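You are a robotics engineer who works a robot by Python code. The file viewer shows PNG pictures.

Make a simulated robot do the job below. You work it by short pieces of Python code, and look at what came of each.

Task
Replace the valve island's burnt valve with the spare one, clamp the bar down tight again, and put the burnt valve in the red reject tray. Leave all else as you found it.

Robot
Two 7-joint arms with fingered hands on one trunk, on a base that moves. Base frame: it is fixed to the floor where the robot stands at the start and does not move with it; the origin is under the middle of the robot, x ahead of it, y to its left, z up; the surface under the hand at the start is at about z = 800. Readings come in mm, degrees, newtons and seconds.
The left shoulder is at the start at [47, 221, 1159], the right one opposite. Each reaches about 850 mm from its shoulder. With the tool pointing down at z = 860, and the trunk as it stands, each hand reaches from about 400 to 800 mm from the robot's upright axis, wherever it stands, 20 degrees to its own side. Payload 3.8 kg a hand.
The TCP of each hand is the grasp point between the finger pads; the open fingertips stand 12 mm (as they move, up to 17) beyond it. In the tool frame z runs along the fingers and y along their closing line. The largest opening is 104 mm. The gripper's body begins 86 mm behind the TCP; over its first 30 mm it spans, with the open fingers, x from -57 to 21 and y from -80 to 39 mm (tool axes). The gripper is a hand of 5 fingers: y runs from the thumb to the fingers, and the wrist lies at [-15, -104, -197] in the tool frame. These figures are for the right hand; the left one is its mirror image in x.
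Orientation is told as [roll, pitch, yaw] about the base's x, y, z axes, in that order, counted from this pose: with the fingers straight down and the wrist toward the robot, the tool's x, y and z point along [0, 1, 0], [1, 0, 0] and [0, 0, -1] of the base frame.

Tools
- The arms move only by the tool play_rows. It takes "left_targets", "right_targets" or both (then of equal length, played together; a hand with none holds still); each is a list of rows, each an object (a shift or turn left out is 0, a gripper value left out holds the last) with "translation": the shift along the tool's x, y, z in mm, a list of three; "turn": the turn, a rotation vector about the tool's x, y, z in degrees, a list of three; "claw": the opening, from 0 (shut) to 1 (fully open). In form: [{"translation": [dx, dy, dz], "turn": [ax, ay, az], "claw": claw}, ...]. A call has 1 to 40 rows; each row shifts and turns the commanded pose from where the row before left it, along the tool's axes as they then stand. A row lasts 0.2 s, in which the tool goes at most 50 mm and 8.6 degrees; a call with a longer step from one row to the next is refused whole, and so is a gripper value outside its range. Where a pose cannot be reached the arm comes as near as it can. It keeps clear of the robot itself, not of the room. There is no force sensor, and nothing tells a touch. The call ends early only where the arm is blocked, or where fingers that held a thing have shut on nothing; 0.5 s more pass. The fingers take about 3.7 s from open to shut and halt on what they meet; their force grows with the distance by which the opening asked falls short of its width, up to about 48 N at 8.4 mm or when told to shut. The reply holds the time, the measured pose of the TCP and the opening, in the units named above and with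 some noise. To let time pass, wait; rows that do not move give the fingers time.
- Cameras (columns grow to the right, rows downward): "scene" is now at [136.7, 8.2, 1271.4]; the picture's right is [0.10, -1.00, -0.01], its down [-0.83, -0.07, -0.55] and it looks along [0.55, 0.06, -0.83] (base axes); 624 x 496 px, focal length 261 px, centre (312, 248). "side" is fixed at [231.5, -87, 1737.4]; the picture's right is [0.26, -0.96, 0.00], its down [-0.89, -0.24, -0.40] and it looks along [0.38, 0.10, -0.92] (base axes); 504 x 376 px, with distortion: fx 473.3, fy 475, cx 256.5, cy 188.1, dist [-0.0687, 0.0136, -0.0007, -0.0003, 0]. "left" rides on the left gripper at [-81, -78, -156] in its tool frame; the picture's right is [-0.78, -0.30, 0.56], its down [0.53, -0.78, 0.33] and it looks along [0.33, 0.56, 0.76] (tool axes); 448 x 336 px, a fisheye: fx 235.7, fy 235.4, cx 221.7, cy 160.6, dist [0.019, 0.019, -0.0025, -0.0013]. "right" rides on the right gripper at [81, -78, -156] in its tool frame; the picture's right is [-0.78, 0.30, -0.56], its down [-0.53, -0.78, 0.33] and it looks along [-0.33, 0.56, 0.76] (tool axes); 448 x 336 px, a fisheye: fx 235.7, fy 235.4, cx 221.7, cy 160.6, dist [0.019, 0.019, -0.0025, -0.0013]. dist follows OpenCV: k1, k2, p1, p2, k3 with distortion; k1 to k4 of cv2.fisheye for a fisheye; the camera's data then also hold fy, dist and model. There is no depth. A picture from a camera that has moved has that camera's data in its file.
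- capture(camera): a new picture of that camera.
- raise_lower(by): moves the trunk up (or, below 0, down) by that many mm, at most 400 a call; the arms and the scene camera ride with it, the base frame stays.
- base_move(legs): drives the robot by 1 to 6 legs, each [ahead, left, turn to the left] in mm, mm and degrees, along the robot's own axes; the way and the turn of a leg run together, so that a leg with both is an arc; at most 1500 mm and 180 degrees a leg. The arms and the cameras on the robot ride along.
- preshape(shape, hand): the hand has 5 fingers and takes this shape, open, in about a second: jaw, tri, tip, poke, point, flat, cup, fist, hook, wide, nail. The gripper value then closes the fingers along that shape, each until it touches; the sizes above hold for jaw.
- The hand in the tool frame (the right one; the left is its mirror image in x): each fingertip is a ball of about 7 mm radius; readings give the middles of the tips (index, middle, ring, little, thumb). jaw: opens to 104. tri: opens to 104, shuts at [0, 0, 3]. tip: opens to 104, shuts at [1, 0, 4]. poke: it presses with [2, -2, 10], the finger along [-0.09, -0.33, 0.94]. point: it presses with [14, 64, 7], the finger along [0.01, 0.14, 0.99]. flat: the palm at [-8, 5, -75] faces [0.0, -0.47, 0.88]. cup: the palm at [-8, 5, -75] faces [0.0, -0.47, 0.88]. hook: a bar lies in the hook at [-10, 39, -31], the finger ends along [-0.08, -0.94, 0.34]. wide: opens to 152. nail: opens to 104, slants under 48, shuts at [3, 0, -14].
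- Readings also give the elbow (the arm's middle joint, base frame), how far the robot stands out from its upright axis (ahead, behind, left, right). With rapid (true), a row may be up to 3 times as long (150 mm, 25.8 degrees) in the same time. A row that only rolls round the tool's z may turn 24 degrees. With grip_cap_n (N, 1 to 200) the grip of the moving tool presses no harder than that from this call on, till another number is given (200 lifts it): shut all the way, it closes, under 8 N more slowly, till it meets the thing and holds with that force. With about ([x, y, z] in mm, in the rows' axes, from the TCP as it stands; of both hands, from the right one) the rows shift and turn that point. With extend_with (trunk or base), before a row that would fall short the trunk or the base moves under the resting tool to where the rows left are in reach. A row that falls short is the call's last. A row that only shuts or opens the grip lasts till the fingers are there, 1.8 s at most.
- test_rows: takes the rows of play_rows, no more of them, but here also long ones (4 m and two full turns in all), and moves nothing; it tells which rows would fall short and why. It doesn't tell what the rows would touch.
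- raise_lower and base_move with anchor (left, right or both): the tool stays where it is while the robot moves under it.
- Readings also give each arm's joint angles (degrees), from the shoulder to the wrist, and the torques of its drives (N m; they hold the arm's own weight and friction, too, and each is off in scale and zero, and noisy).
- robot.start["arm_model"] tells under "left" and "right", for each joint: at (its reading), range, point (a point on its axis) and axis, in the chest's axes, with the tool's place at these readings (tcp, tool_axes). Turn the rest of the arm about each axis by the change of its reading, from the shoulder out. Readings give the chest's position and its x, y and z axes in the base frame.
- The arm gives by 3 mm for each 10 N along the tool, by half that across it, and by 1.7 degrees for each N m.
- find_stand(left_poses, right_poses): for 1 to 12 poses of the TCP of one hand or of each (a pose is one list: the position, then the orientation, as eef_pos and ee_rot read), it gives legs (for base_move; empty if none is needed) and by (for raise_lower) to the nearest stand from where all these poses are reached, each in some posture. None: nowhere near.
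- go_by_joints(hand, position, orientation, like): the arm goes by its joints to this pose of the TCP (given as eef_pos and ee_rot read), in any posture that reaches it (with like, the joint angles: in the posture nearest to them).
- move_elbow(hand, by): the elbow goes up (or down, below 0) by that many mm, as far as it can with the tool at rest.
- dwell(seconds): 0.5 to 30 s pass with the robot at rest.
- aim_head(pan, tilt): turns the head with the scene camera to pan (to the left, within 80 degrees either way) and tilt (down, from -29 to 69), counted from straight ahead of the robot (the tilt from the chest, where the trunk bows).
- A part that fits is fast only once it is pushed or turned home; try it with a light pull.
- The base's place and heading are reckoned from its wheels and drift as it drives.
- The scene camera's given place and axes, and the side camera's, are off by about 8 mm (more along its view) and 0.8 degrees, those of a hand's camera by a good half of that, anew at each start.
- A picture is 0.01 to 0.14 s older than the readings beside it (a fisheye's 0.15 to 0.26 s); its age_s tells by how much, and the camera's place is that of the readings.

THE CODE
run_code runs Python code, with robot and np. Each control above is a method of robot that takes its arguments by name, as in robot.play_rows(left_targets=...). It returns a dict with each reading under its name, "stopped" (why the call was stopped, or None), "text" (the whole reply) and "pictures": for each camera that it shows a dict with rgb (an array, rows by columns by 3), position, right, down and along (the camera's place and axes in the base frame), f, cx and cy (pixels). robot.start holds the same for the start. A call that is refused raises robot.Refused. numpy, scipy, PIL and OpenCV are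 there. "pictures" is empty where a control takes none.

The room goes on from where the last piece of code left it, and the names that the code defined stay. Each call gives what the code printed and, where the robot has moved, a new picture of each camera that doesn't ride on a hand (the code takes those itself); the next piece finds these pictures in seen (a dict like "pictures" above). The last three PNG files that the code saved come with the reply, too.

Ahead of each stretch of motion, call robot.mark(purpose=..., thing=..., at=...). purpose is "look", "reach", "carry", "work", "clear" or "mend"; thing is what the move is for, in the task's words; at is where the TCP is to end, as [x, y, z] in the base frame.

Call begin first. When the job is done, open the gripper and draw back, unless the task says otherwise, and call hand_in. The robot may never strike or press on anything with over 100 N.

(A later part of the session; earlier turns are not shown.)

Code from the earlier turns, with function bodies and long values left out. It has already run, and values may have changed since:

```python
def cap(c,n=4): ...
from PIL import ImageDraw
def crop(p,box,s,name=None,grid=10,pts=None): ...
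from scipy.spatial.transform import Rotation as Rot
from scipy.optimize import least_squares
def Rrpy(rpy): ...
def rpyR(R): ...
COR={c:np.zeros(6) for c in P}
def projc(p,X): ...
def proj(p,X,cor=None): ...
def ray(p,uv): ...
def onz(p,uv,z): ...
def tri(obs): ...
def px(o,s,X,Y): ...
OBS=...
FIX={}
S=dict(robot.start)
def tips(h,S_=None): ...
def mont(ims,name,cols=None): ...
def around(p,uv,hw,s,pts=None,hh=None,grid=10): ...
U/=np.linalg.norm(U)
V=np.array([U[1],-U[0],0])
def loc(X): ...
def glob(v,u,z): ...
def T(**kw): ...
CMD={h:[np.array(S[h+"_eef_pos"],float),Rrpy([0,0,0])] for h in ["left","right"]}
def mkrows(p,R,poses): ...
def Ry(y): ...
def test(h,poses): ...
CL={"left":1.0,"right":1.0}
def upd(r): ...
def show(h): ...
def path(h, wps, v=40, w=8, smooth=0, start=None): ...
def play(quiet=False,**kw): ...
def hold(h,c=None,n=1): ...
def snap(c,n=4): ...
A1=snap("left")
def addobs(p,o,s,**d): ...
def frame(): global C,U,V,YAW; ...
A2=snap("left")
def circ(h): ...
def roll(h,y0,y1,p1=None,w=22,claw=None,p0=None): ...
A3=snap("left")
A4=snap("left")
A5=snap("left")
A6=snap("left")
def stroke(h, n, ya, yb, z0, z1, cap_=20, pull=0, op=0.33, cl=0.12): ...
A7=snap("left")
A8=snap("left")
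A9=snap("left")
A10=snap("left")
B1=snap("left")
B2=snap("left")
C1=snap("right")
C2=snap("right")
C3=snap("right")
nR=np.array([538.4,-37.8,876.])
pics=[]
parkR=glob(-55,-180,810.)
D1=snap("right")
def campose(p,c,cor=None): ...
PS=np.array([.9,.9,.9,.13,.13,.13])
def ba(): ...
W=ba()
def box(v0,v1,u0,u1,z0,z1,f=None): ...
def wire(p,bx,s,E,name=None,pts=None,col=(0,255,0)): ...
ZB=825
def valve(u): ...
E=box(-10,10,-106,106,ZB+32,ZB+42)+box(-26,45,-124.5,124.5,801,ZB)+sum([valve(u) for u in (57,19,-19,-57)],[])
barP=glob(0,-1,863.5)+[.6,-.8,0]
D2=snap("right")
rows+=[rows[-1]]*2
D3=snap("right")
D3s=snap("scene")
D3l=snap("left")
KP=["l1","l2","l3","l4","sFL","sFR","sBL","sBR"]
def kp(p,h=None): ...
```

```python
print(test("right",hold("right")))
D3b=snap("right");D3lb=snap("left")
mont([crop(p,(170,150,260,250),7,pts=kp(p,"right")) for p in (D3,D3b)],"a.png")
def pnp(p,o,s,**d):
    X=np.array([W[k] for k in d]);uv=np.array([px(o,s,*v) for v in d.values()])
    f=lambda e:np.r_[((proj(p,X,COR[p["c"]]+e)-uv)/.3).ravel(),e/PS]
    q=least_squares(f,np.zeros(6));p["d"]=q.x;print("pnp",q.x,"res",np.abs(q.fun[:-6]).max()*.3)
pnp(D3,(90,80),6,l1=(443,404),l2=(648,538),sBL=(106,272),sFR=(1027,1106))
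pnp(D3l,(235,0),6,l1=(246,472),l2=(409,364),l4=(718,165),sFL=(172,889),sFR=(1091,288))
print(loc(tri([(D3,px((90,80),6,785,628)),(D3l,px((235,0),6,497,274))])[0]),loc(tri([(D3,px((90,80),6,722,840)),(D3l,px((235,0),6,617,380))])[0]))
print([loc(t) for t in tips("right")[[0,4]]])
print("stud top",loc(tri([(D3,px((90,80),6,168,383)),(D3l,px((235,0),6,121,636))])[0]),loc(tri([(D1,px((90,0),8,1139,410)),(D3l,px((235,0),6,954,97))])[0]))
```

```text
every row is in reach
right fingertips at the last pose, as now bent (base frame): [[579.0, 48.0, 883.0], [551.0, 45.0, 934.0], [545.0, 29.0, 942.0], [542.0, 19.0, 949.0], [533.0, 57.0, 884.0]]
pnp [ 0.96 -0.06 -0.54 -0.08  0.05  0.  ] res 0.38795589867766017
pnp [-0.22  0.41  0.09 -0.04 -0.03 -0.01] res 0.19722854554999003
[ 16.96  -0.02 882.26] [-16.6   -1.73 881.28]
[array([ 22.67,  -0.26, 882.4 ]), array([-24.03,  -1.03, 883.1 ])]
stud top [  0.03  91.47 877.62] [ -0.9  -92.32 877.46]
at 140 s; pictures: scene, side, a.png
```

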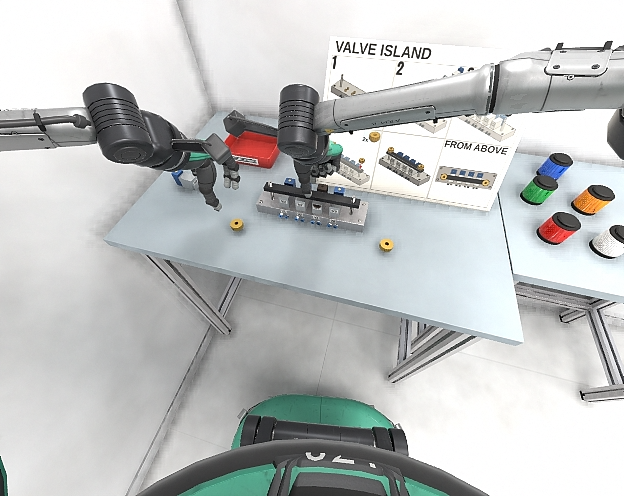

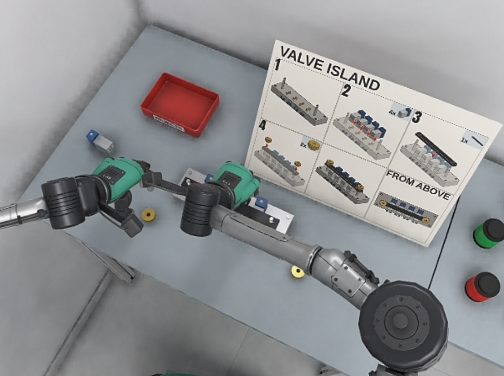

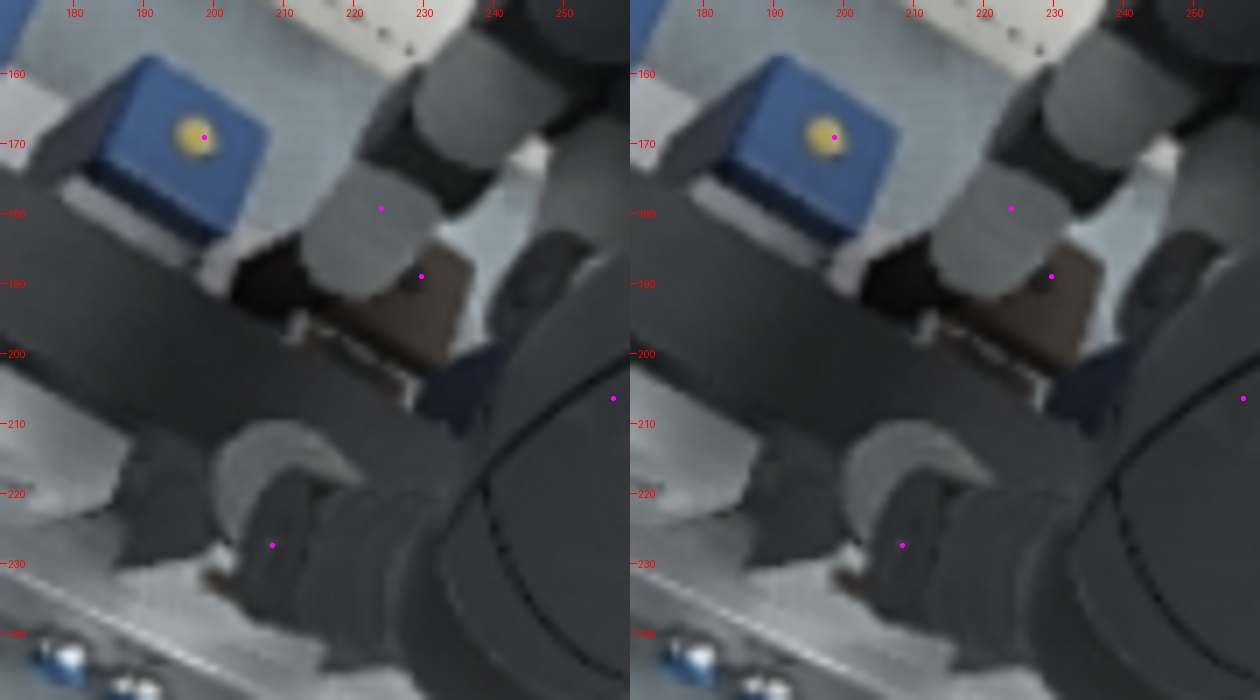

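```python
barP=barP+.7*U+.3*V;barP[2]=863.
robot.mark(purpose="reach",thing="bar",at=barP.tolist())
r=play(right=path("right",[(barP,Ry(YAW))],v=7))
print([loc(t) for t in tips("right")[[0,4]]])
if S["right_eef_pos"][2]<867.5 and S["right_fingertips"][0][2]>1.5:
    r=play(right=hold("right",.06,3),grip_cap_n=28)
D4=snap("right");D4s=snap("scene");D4l=snap("left")
crop(D4,(80,90,300,290),6,"a.png",pts=kp(D4,"right"))
crop(D4l,(235,0,435,170),6,"b.png",pts=kp(D4l,"right"))
print([loc(t) for t in tips("right")[[0,4]]])
```

```text
right t 141.3 stop None pos [558.2, 53.2, 867.5] rot [0.1, 0.0, -10.4] err [1.31 0.78 4.5 ] w 31.3
   tips [[0.3, 23.3, 3.6], [-9.1, -4.1, -47.1], [-24.9, -6.9, -55.4], [-36.5, -7.5, -62.1], [0.2, -24.6, 3.4]] 
   q [102.8, 7.4, -112.3, 84.1, -121.4, 70.3, -81.3] tau [15.17, -0.53, 6.65, -1.67, -0.78, 0.02, 0.13] elb [342.3, -231.8, 1178.1] chest [8.0, 0.4, 1165.3]
[array([ 25.48,   0.47, 863.9 ]), array([-22.42,   0.1 , 864.1 ])]
[array([ 25.48,   0.47, 863.9 ]), array([-22.42,   0.1 , 864.1 ])]
at 141 s; pictures: scene, side, a.png, b.png
```

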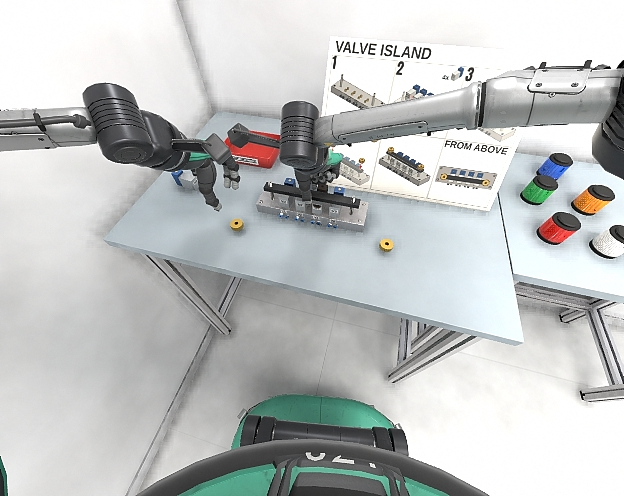

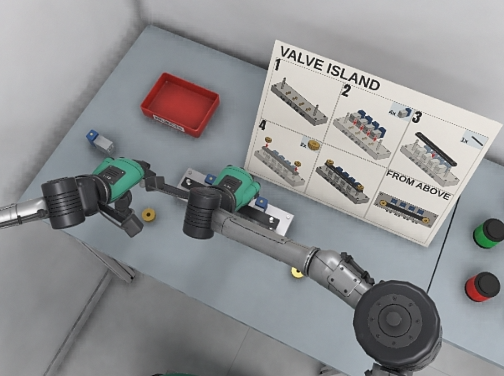

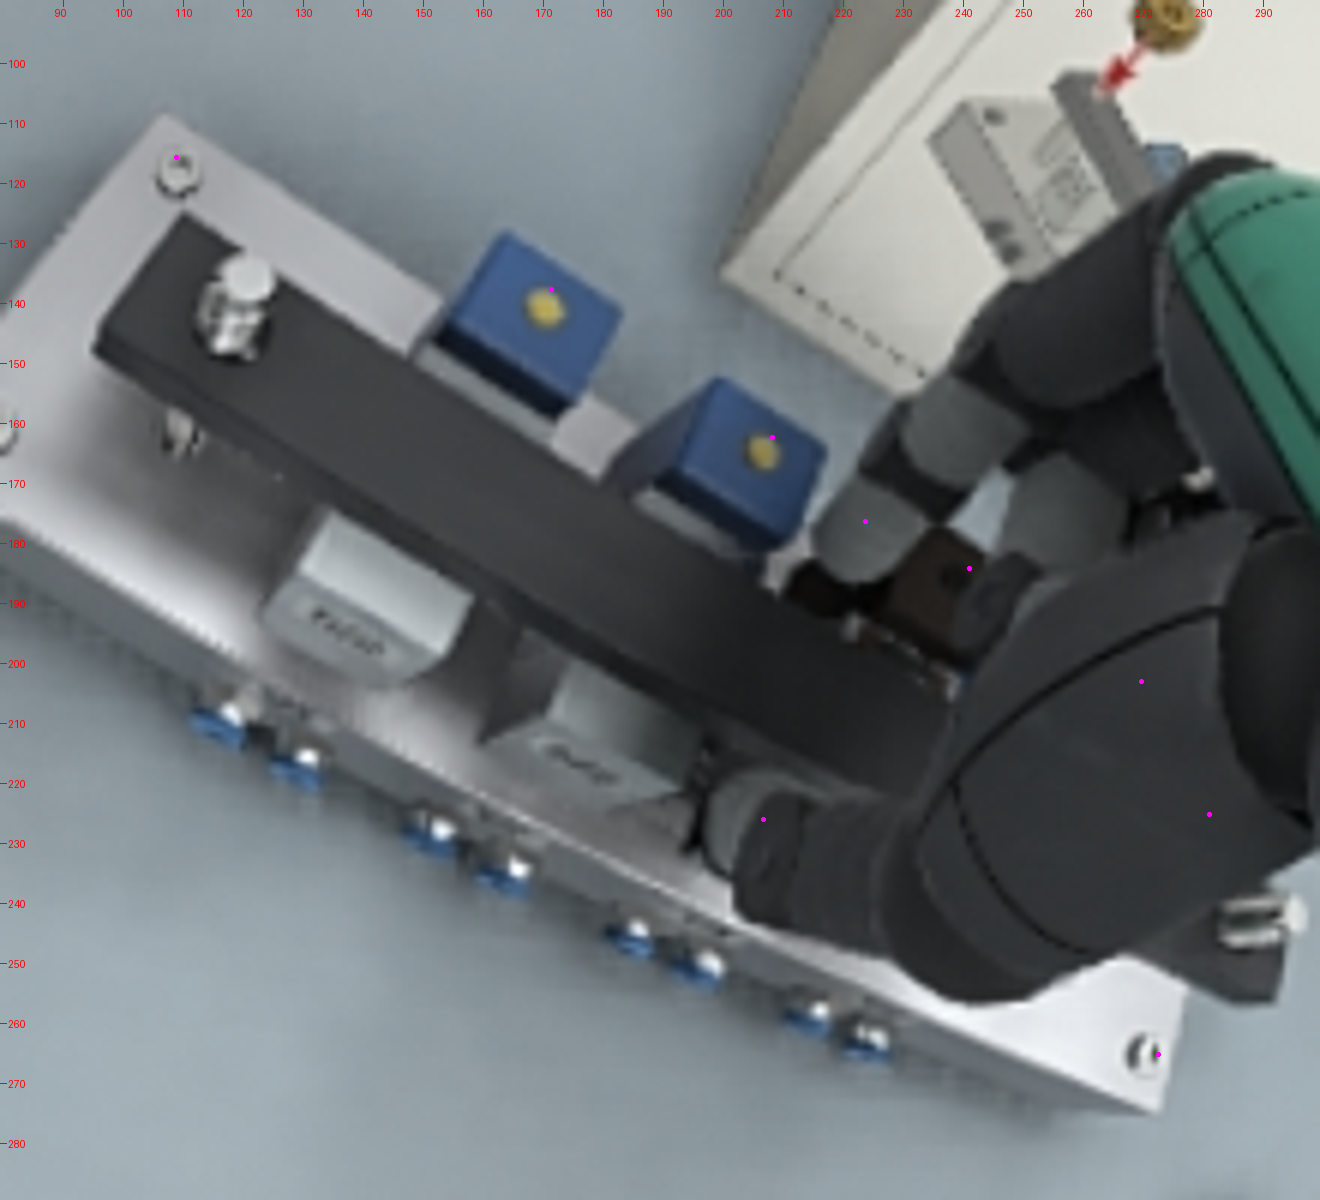

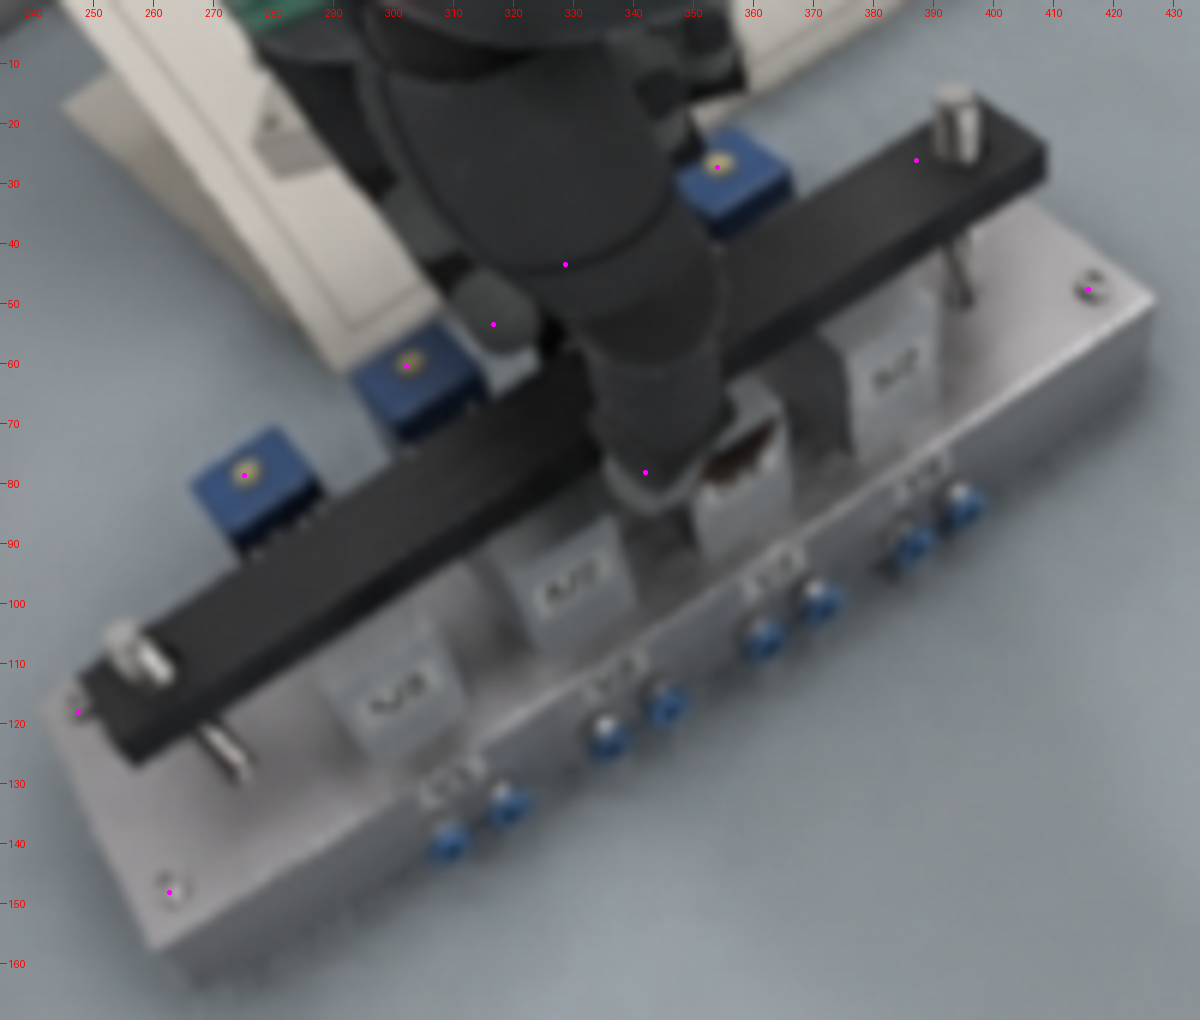

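```python
barP[2]=861.7
r=play(right=[(barP,Ry(YAW),.33)]+[(barP,Ry(YAW),.06)]*3,grip_cap_n=28)
D4=snap("right");D4s=snap("scene");D4l=snap("left");D4d=snap("side")
crop(D4,(80,90,300,290),6,"a.png",pts=kp(D4,"right"))
crop(D4l,(235,0,435,170),6,"b.png",pts=kp(D4l,"right"))
print([loc(t) for t in tips("right")[[0,4]]])
```

```text
right t 143.2 stop None pos [558.0, 51.9, 864.1] rot [0.1, -0.1, -10.4] err [ 1.11 -0.52  2.4 ] w 13.1
   tips [[0.3, 12.0, 4.7], [-8.9, -3.1, -55.7], [-24.7, -6.6, -64.0], [-36.7, -7.5, -69.3], [0.3, -16.2, 1.5]] 
   q [102.7, 7.4, -112.4, 84.2, -121.7, 70.3, -81.0] tau [15.74, -0.1, 7.19, -2.02, -0.87, 0.08, 0.09] elb [340.5, -231.5, 1176.1] chest [8.0, 0.4, 1165.3]
[array([ 14.23,  -0.9 , 859.42]), array([-13.97,  -1.07, 862.57])]
at 143 s; pictures: scene, side, a.png, b.png
```

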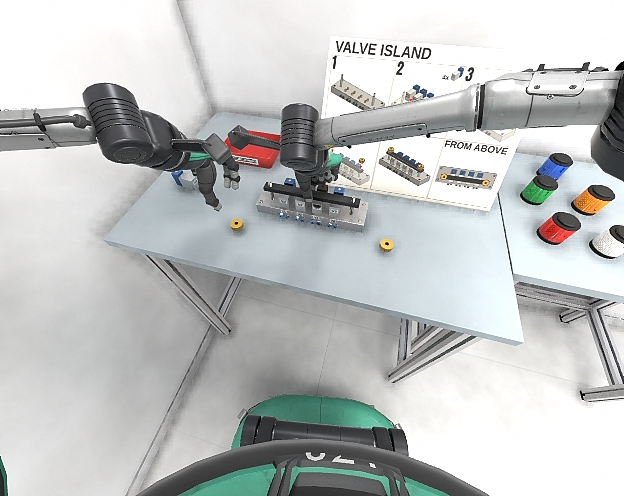

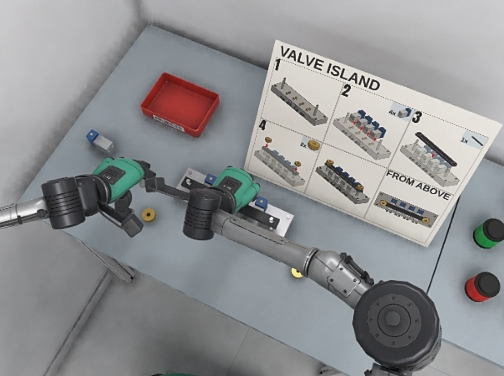

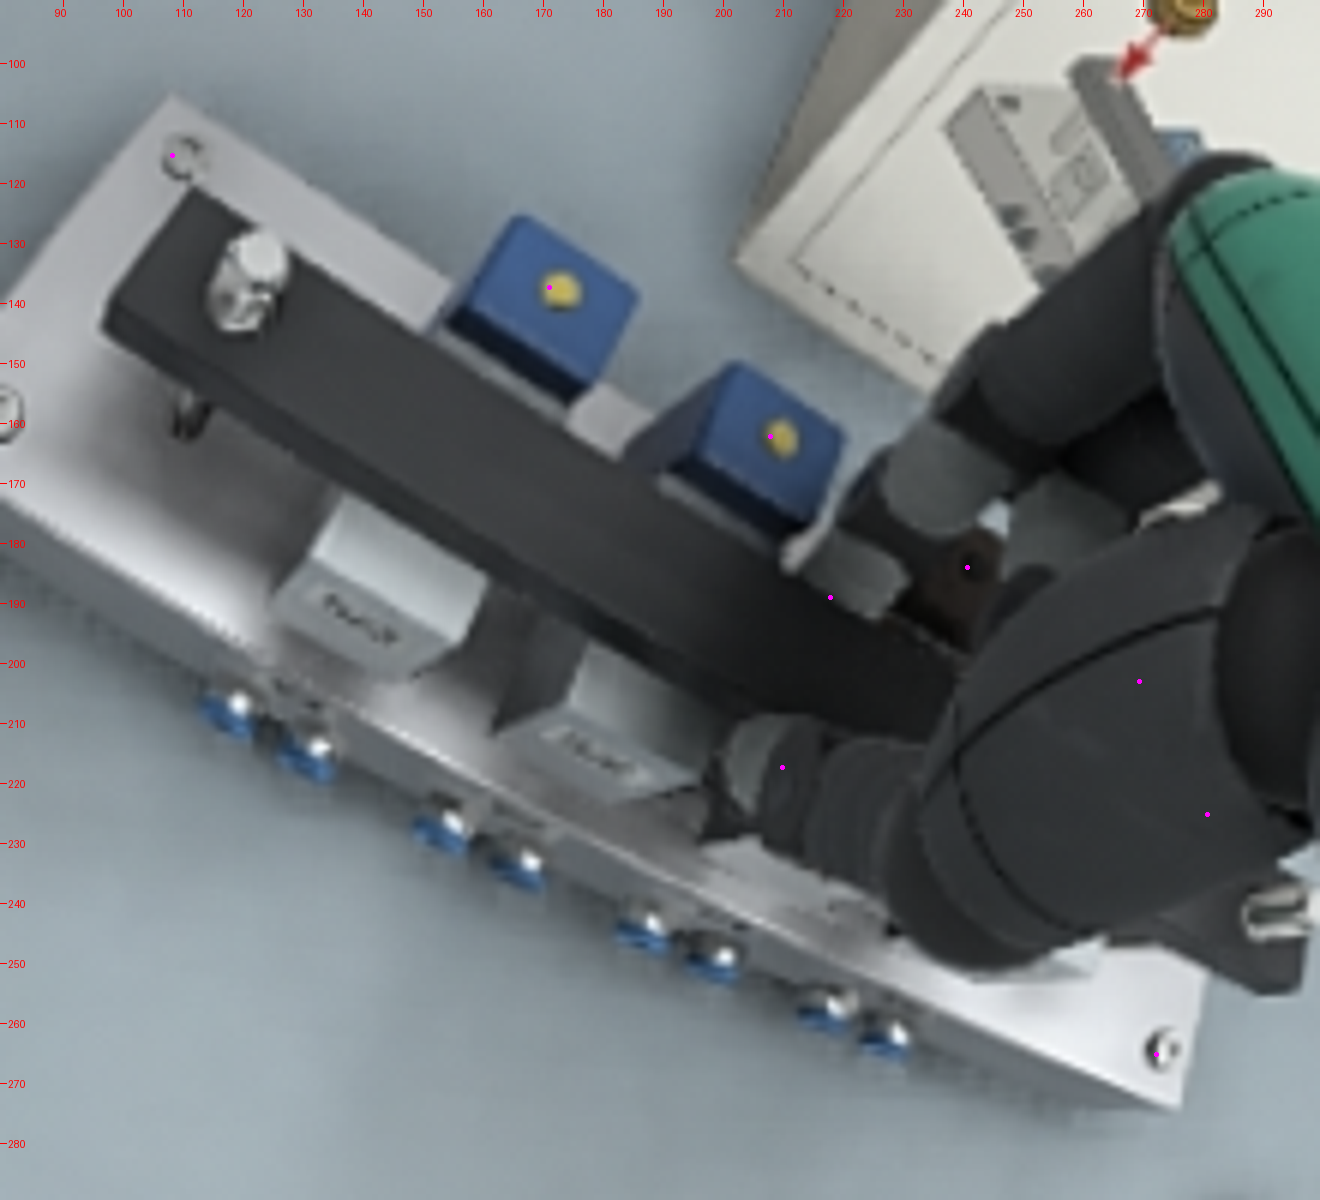

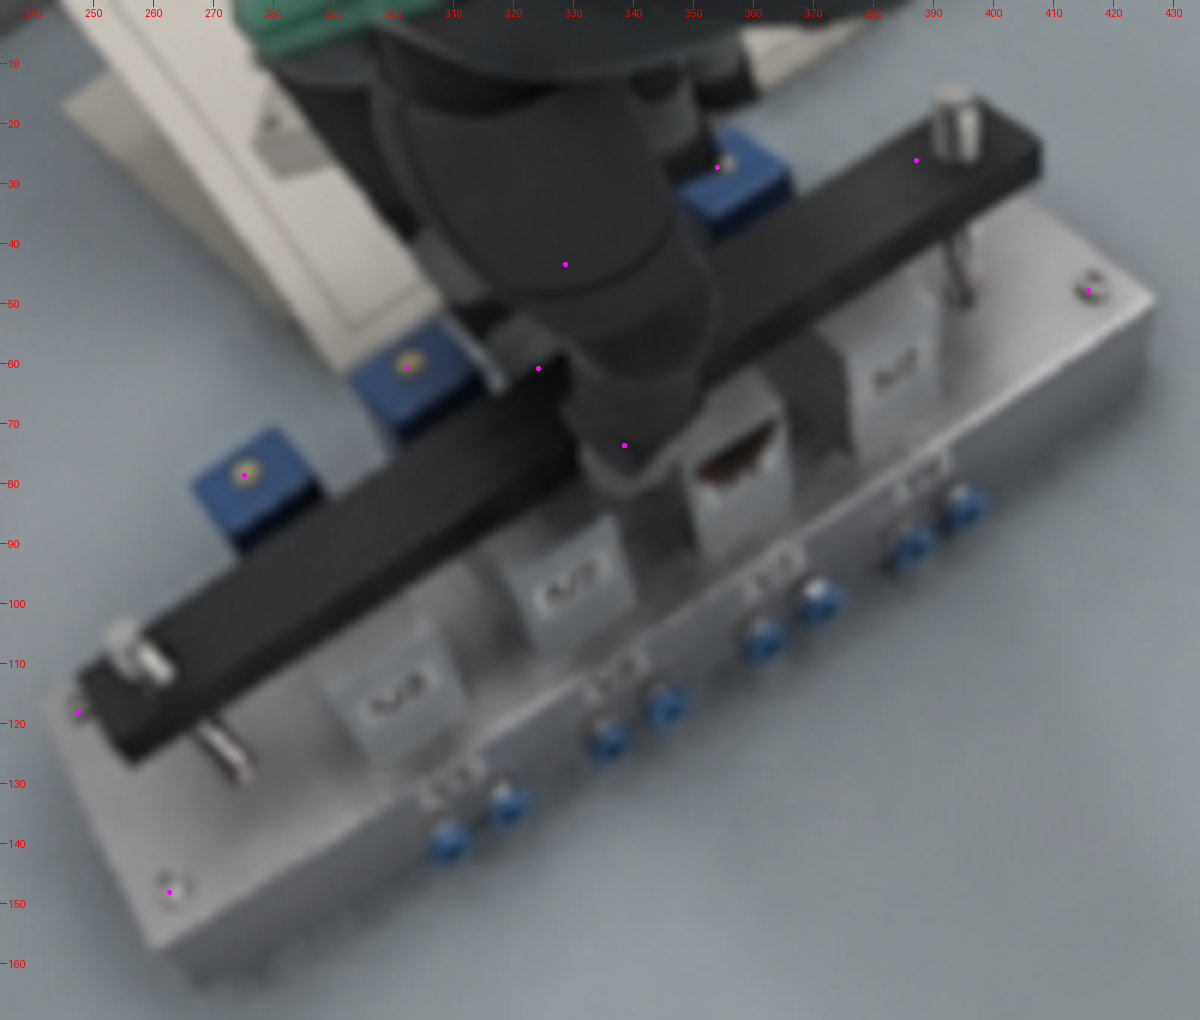

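```python
barAway=glob(-5,-290,905)
robot.mark(purpose="carry",thing="bar off the studs",at=barAway.tolist())
rows=path("right",[(barP+[0,0,30],Ry(YAW))],v=5);rows+=[rows[-1]]*2
r=play(right=rows)
D5=snap("right");D5s=snap("scene");D5l=snap("left")
crop(D5,(80,90,310,290),6,"a.png",pts=kp(D5,"right"))
crop(D5l,(235,0,435,170),6,"b.png",pts=kp(D5l,"right"))
crop(D5s,(245,140,380,235),9,"c.png")
```

```text
right t 145.1 stop None pos [558.0, 52.9, 893.1] rot [0.1, 0.0, -10.4] err [1.11 0.48 1.4 ] w 12.6
   tips [[0.3, 12.0, 4.7], [-9.4, -2.5, -59.1], [-24.3, -3.8, -65.5], [-36.6, -6.2, -69.7], [0.3, -16.2, 1.5]] 
   q [105.4, 8.3, -110.4, 85.5, -119.2, 72.2, -82.9] tau [15.43, 0.02, 7.07, -1.9, -0.81, 0.02, 0.03] elb [339.0, -233.7, 1192.3] chest [8.1, 0.4, 1165.3]
at 145 s; pictures: scene, side, a.png, b.png, c.png
```

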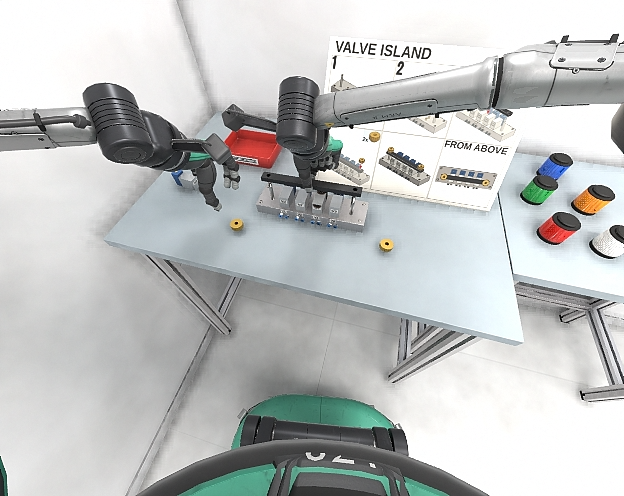

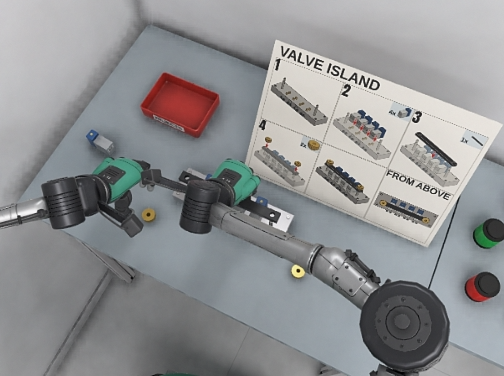

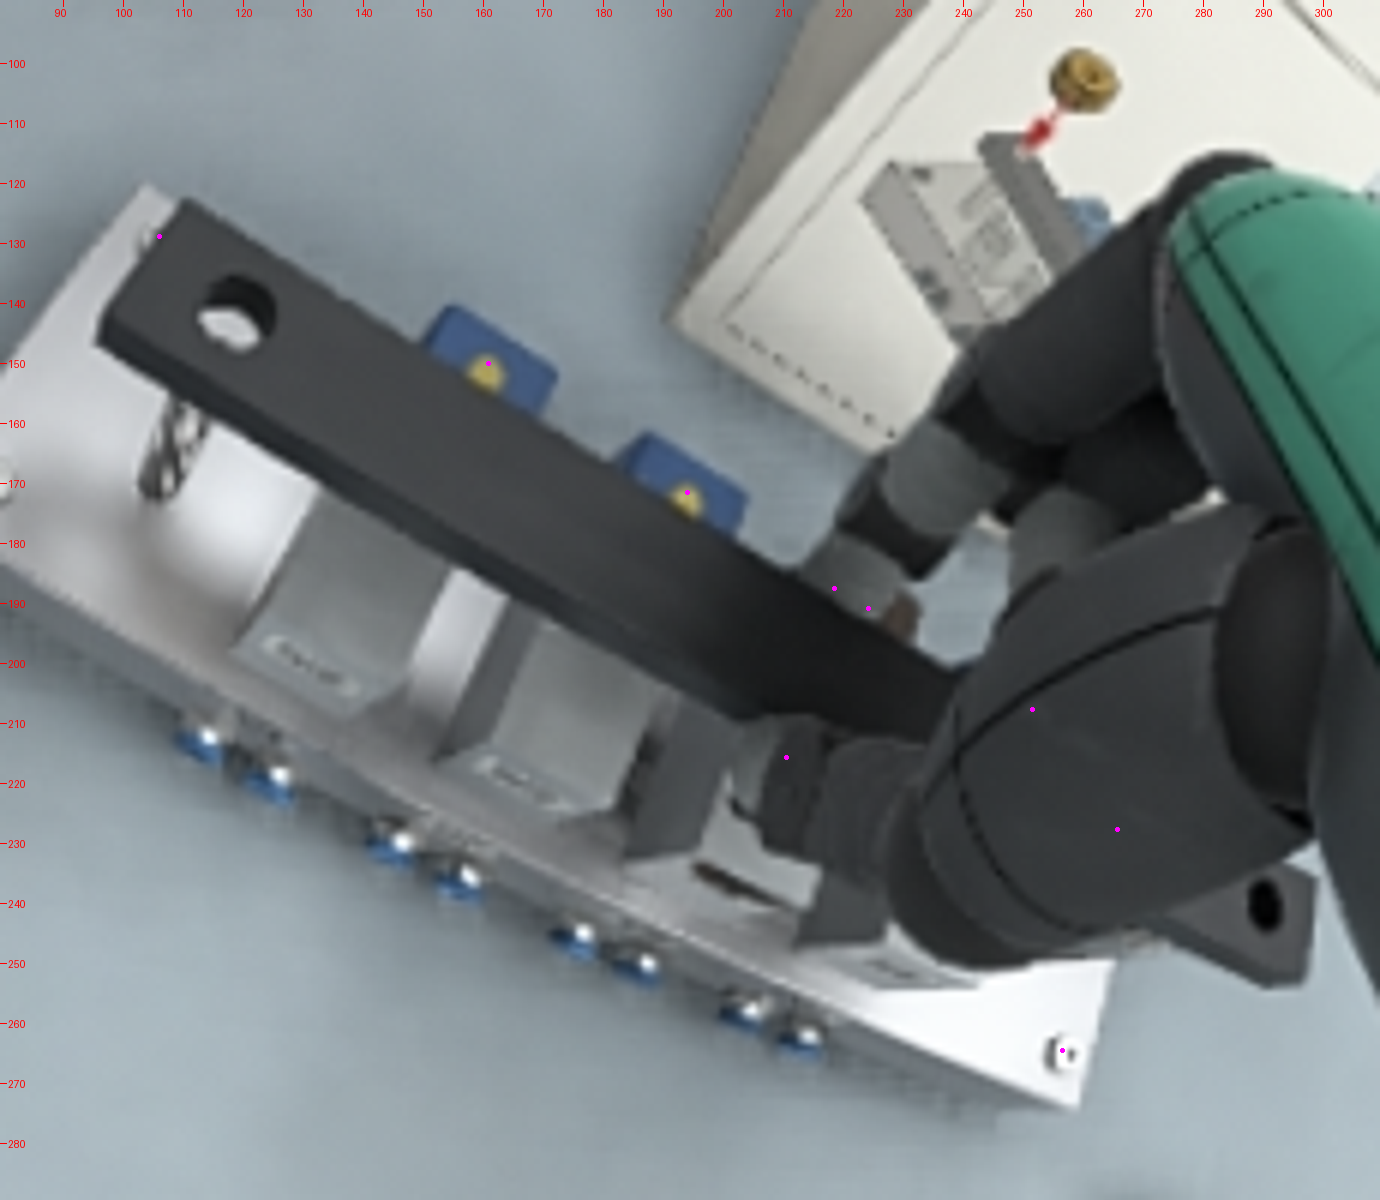

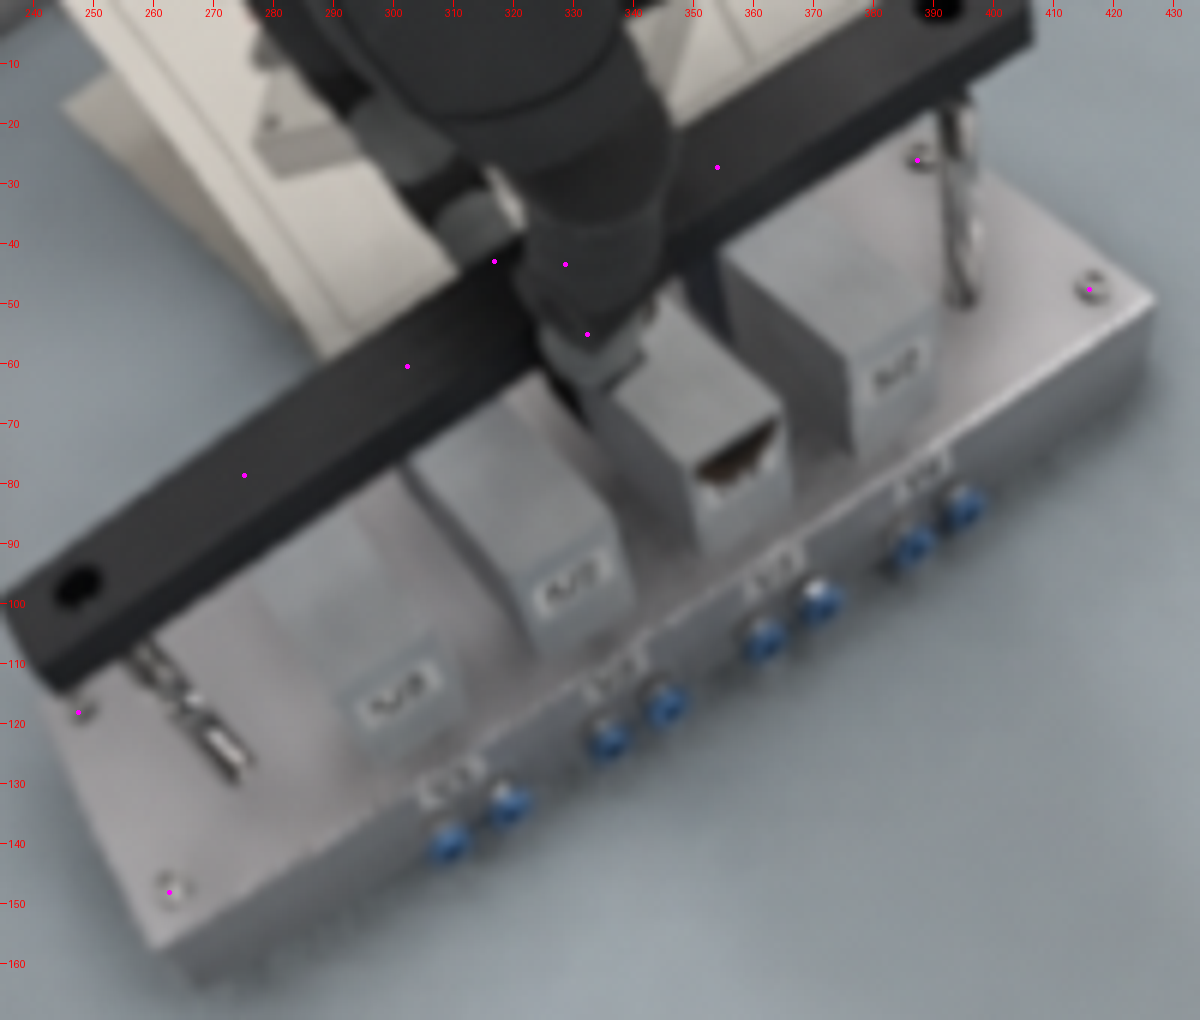

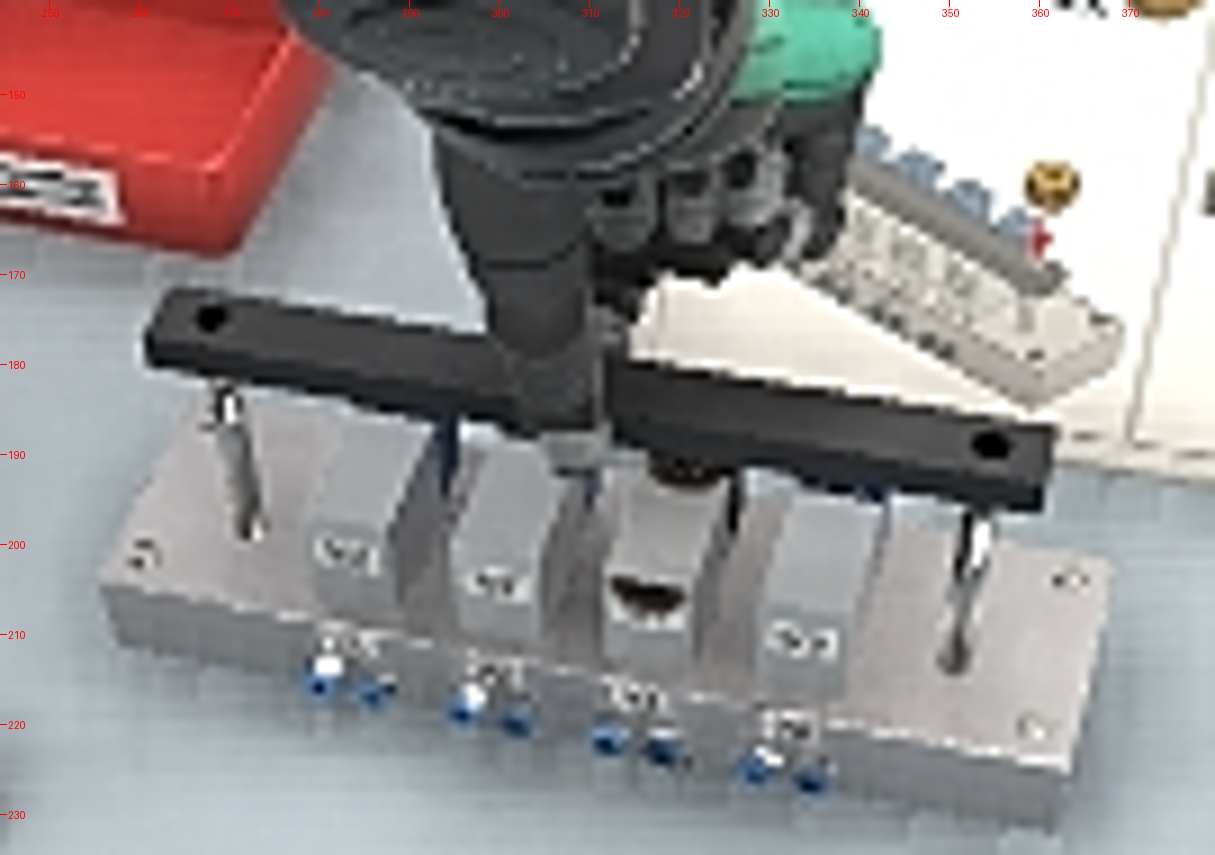

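```python
barAway=glob(-5,-305,905)
v3=glob(8.3,-19,853.)
robot.mark(purpose="carry",thing="bar, held aside",at=barAway.tolist())
rr=path("right",[(barP+[0,0,43]-25*U,Ry(YAW)),(barAway,Ry(YAW))],v=28,smooth=.7)
print(test("right",rr).split("\n")[0])
r=play(right=rr)
E0l=snap("left");E0r=snap("right");E0s=snap("scene");E0d=snap("side")
robot.mark(purpose="reach",thing="burnt valve",at=v3.tolist())
ll=path("left",[(glob(-20,40,912),Ry(YAW),.70),(v3+[0,0,45],Ry(YAW),.70),(v3+[0,0,27],Ry(YAW),.70)],v=30,smooth=.7);ll+=[ll[-1]]*2
print(test("left",ll).split("\n")[0])
r=play(left=ll)
E1=snap("left");E1r=snap("right");E1s=snap("scene")
crop(E1,(130,100,350,290),6,"a.png",pts=kp(E1,"left"))
crop(E1r,(0,0,310,270),4.5,"b.png",pts=kp(E1r,"left"))
print([loc(t) for t in tips("left")[[0,1,4]]])
```

```text
every row is in reach
right t 148.2 stop None pos [494.3, -244.3, 906.0] rot [-0.1, 0.0, -10.6] err [-0.05  0.86  1.  ] w 12.5
   tips [[0.3, 12.8, 4.1], [-9.4, -2.5, -59.1], [-24.3, -3.8, -65.5], [-36.6, -6.2, -69.7], [0.6, -15.2, 1.7]] 
   q [117.6, 66.9, -122.0, 123.5, -128.6, 62.9, -100.6] tau [10.34, -2.09, 7.97, -0.13, -0.8, -0.22, 0.09] elb [182.6, -478.9, 1190.6] chest [8.3, 0.3, 1164.8]
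every row is in reach
left t 150.7 stop None pos [559.8, 33.0, 876.0] rot [0.1, 0.1, -11.0] err [-0.87 -0.36 -4.  ] w 74.7
   tips [[-9.3, 42.8, 3.4], [8.7, 43.4, 3.5], [25.5, -7.0, -54.4], [36.3, -7.7, -61.8], [0.1, -44.9, 3.2]] 
   q [106.1, 29.0, -114.1, 98.6, 56.6, -53.6, 75.2] tau [22.88, 0.62, 11.0, -0.73, -0.66, 0.19, 0.05] elb [314.0, 336.7, 1187.5] chest [8.0, -0.0, 1165.2]
[array([ 50.27, -29.01, 872.51]), array([ 50.95, -11.01, 872.44]), array([-37.39, -19.2 , 872.88])]
at 151 s; pictures: scene, side, a.png, b.png
```

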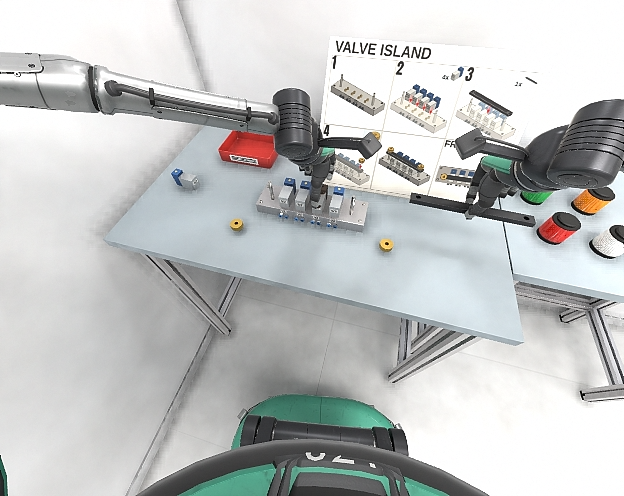

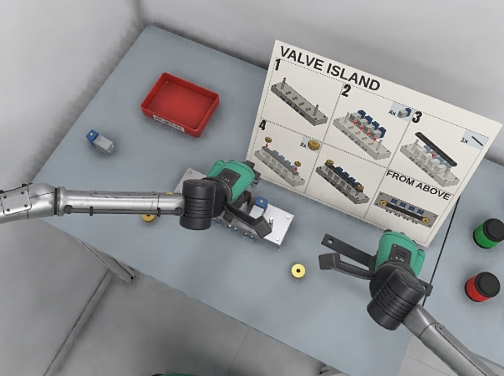

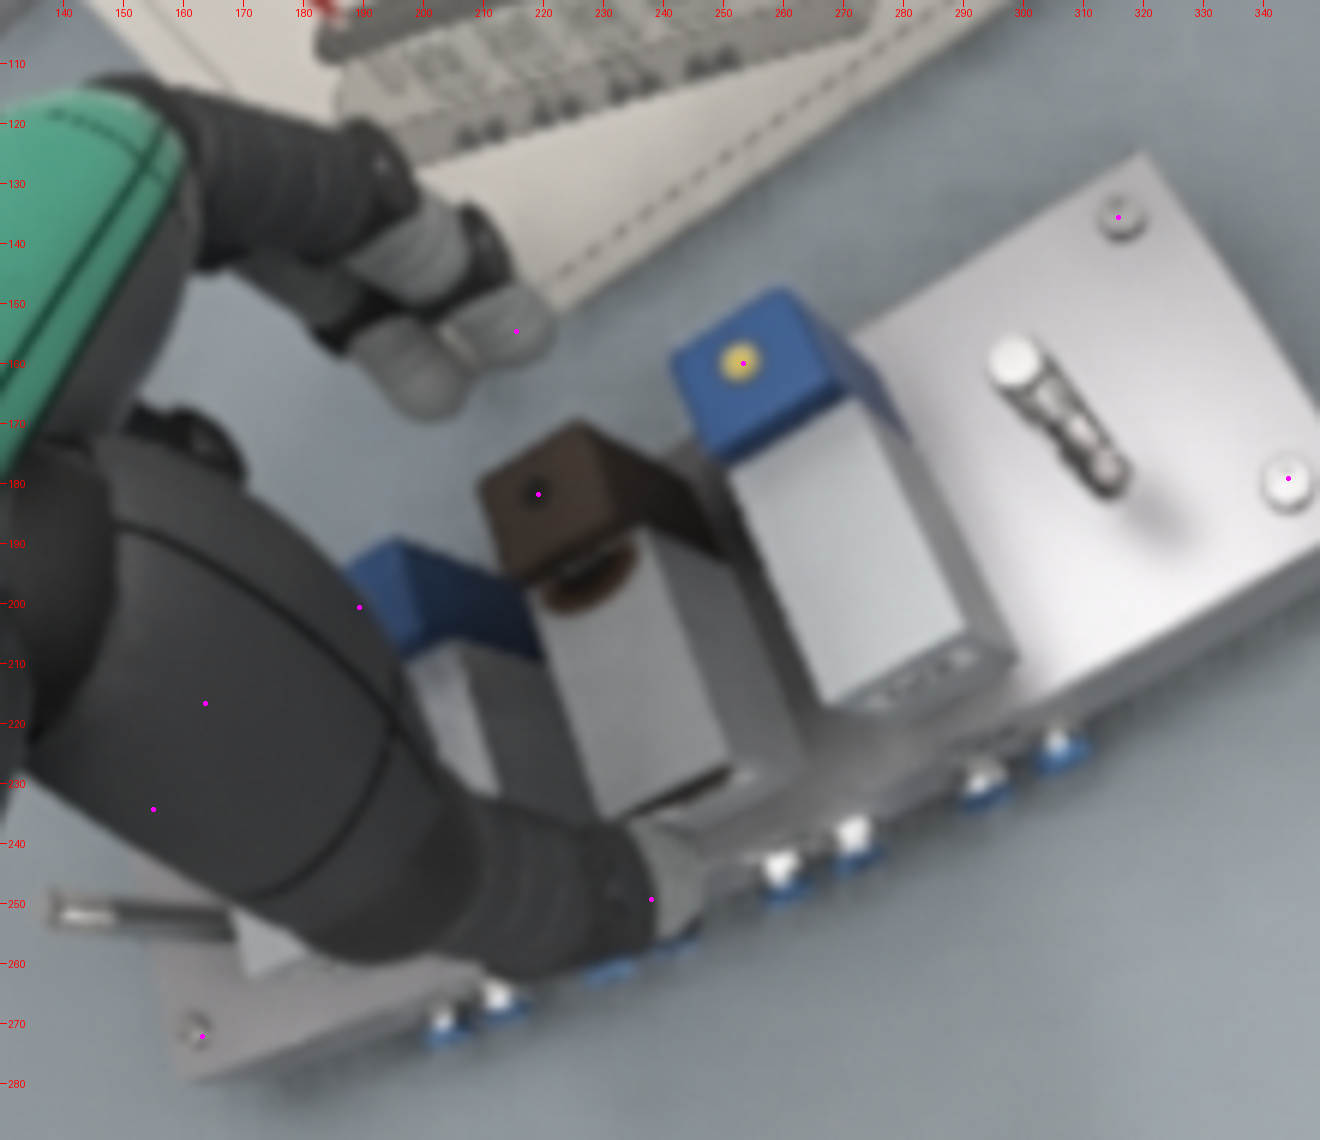

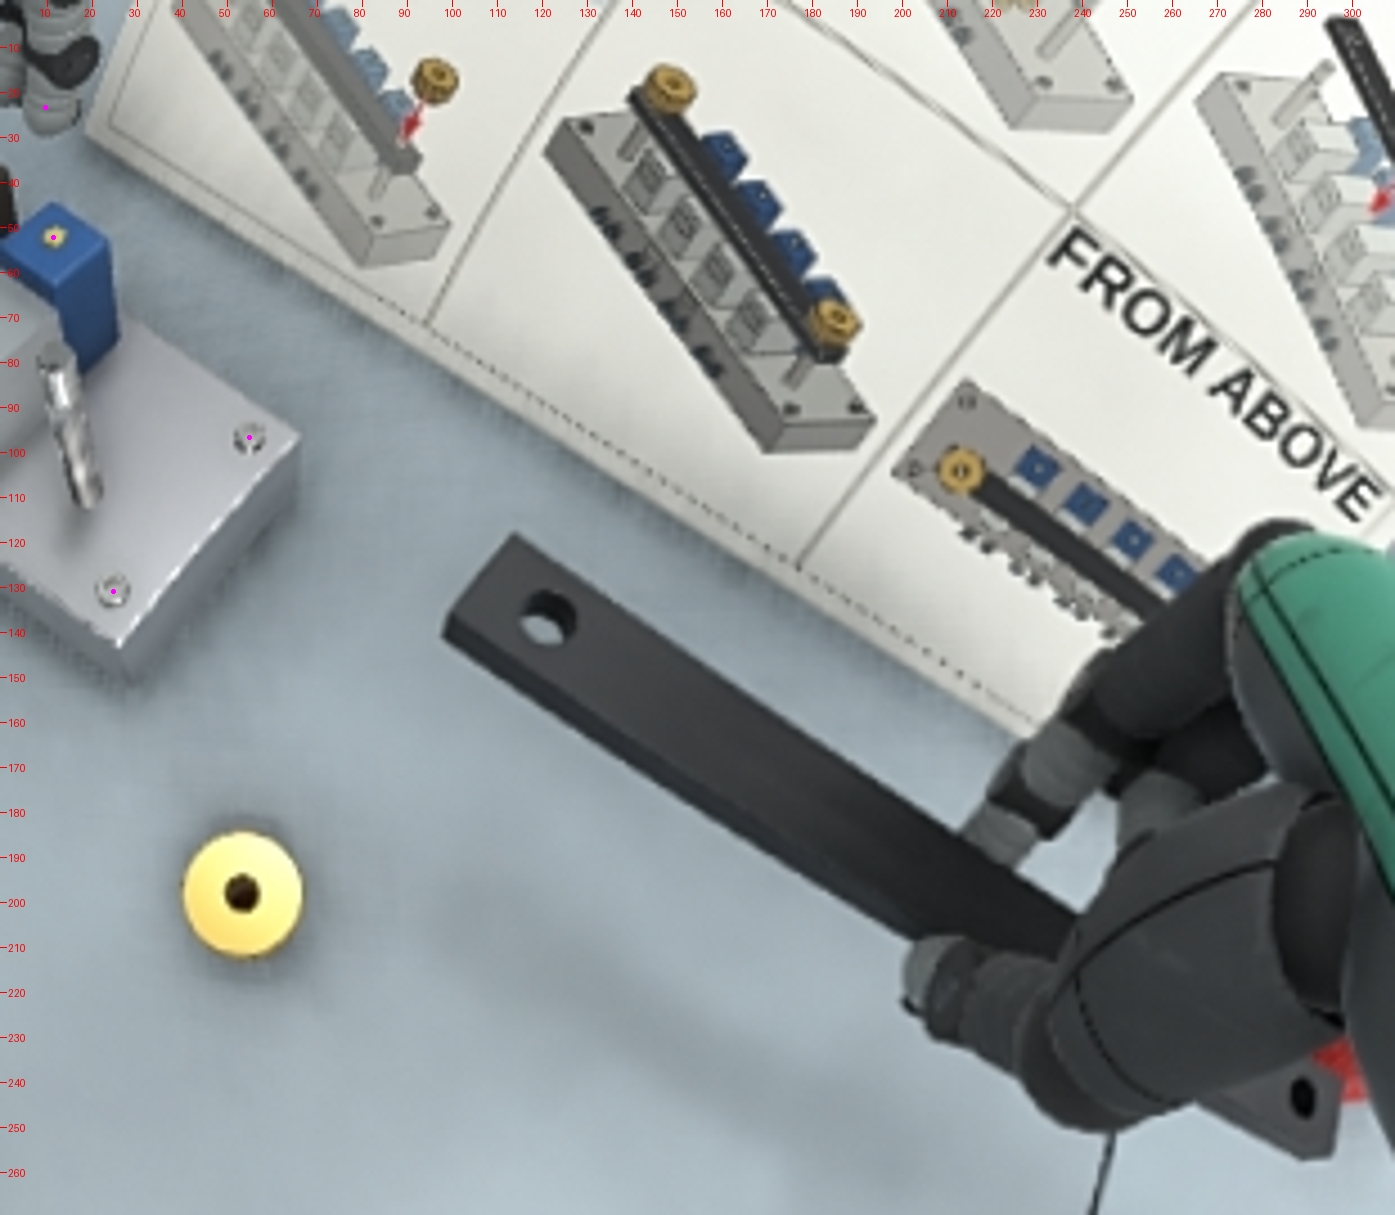

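```python
def Rcam(p):
    R=np.array([p["right"],p["down"],p["along"]]).T;u,_,vt=np.linalg.svd(R);return u@vt
MNT={}
for h,ps in [("left",[A1,A2,A3,A4,A5,A6,A7,A8,A9,A10,B1,B2,D3l,E1]),("right",[C1,C2,C3,D1,D2,D3,D4,D5,E0r]+pics)]:
    ts=np.array([Rrpy(p["S"][h+"_ee_rot"]).T@(p["position"]-p["S"][h+"_eef_pos"]) for p in ps])
    Rm=Rot.from_matrix([Rrpy(p["S"][h+"_ee_rot"]).T@Rcam(p) for p in ps]).mean().as_matrix()
    MNT[h]=(ts.mean(0),Rm);print(h,ts.mean(0),ts.std(0))
def toolpose(p):
    # tool pose in the base frame from the (picture-corrected) camera pose
    h=p["c"];t,R=campose(p,h,p.get("d",np.zeros(6)));Rt=R@MNT[h][1].T
    return t-Rt@MNT[h][0],Rt
def ptool(p):
    t,R=toolpose(p);print("tool by camera",loc(t),rpyR(R),"minus cmd",t-CMD[p["c"]][0])
pnp(E1,(130,100),6,l3=(535,492),l4=(740,361),sBR=(1121,217),sFR=(1288,483),sFL=(196,1031));ptool(E1)
t,_=toolpose(E1);d=v3-t;d[2]=0
v3=v3+d;v3[2]=852.5;print(d)
r=play(left=path("left",[(v3,Ry(YAW))],v=10)+[(v3,Ry(YAW),.42)]*3,grip_cap_n=30)
E2=snap("left");E2r=snap("right");E2s=snap("scene")
crop(E2,(130,100,350,290),6,"a.png",pts=kp(E2,"left"))
crop(E2s,(270,150,380,235),9,"b.png")
print([loc(t) for t in tips("left")[[0,1,4]]])
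```

```text
left [ -81.33  -77.7  -155.73] [0.67 0.79 0.93]
right [  81.3   -77.99 -155.37] [0.81 1.03 0.74]
pnp [ 0.57 -0.07  0.78 -0.12 -0.04 -0.29] res 0.44000381008555683
tool by camera [  8.39 -20.11 876.06] [  0.08   0.09 -10.65] minus cmd [-0.12 -1.11 -3.94]
[0.12 1.11 0.  ]
left t 153.6 stop None pos [561.1, 34.3, 850.5] rot [0.1, 0.0, -10.9] err [ 0.32 -0.17 -2.  ] w 44.9
   tips [[-9.5, 33.8, 3.6], [9.1, 31.9, 3.9], [25.1, -6.7, -62.6], [36.0, -6.9, -69.0], [0.0, -33.8, 2.6]] 
   q [103.0, 28.5, -114.8, 97.2, 52.9, -52.1, 76.8] tau [21.75, -0.3, 10.19, 0.06, -0.48, 0.06, 0.07] elb [315.3, 335.0, 1171.5] chest [8.3, 0.1, 1165.2]
[array([ 42.32, -27.59, 846.88]), array([ 40.48,  -8.98, 846.62]), array([-25.25, -17.89, 847.9 ])]
at 154 s; pictures: scene, side, a.png, b.png
```

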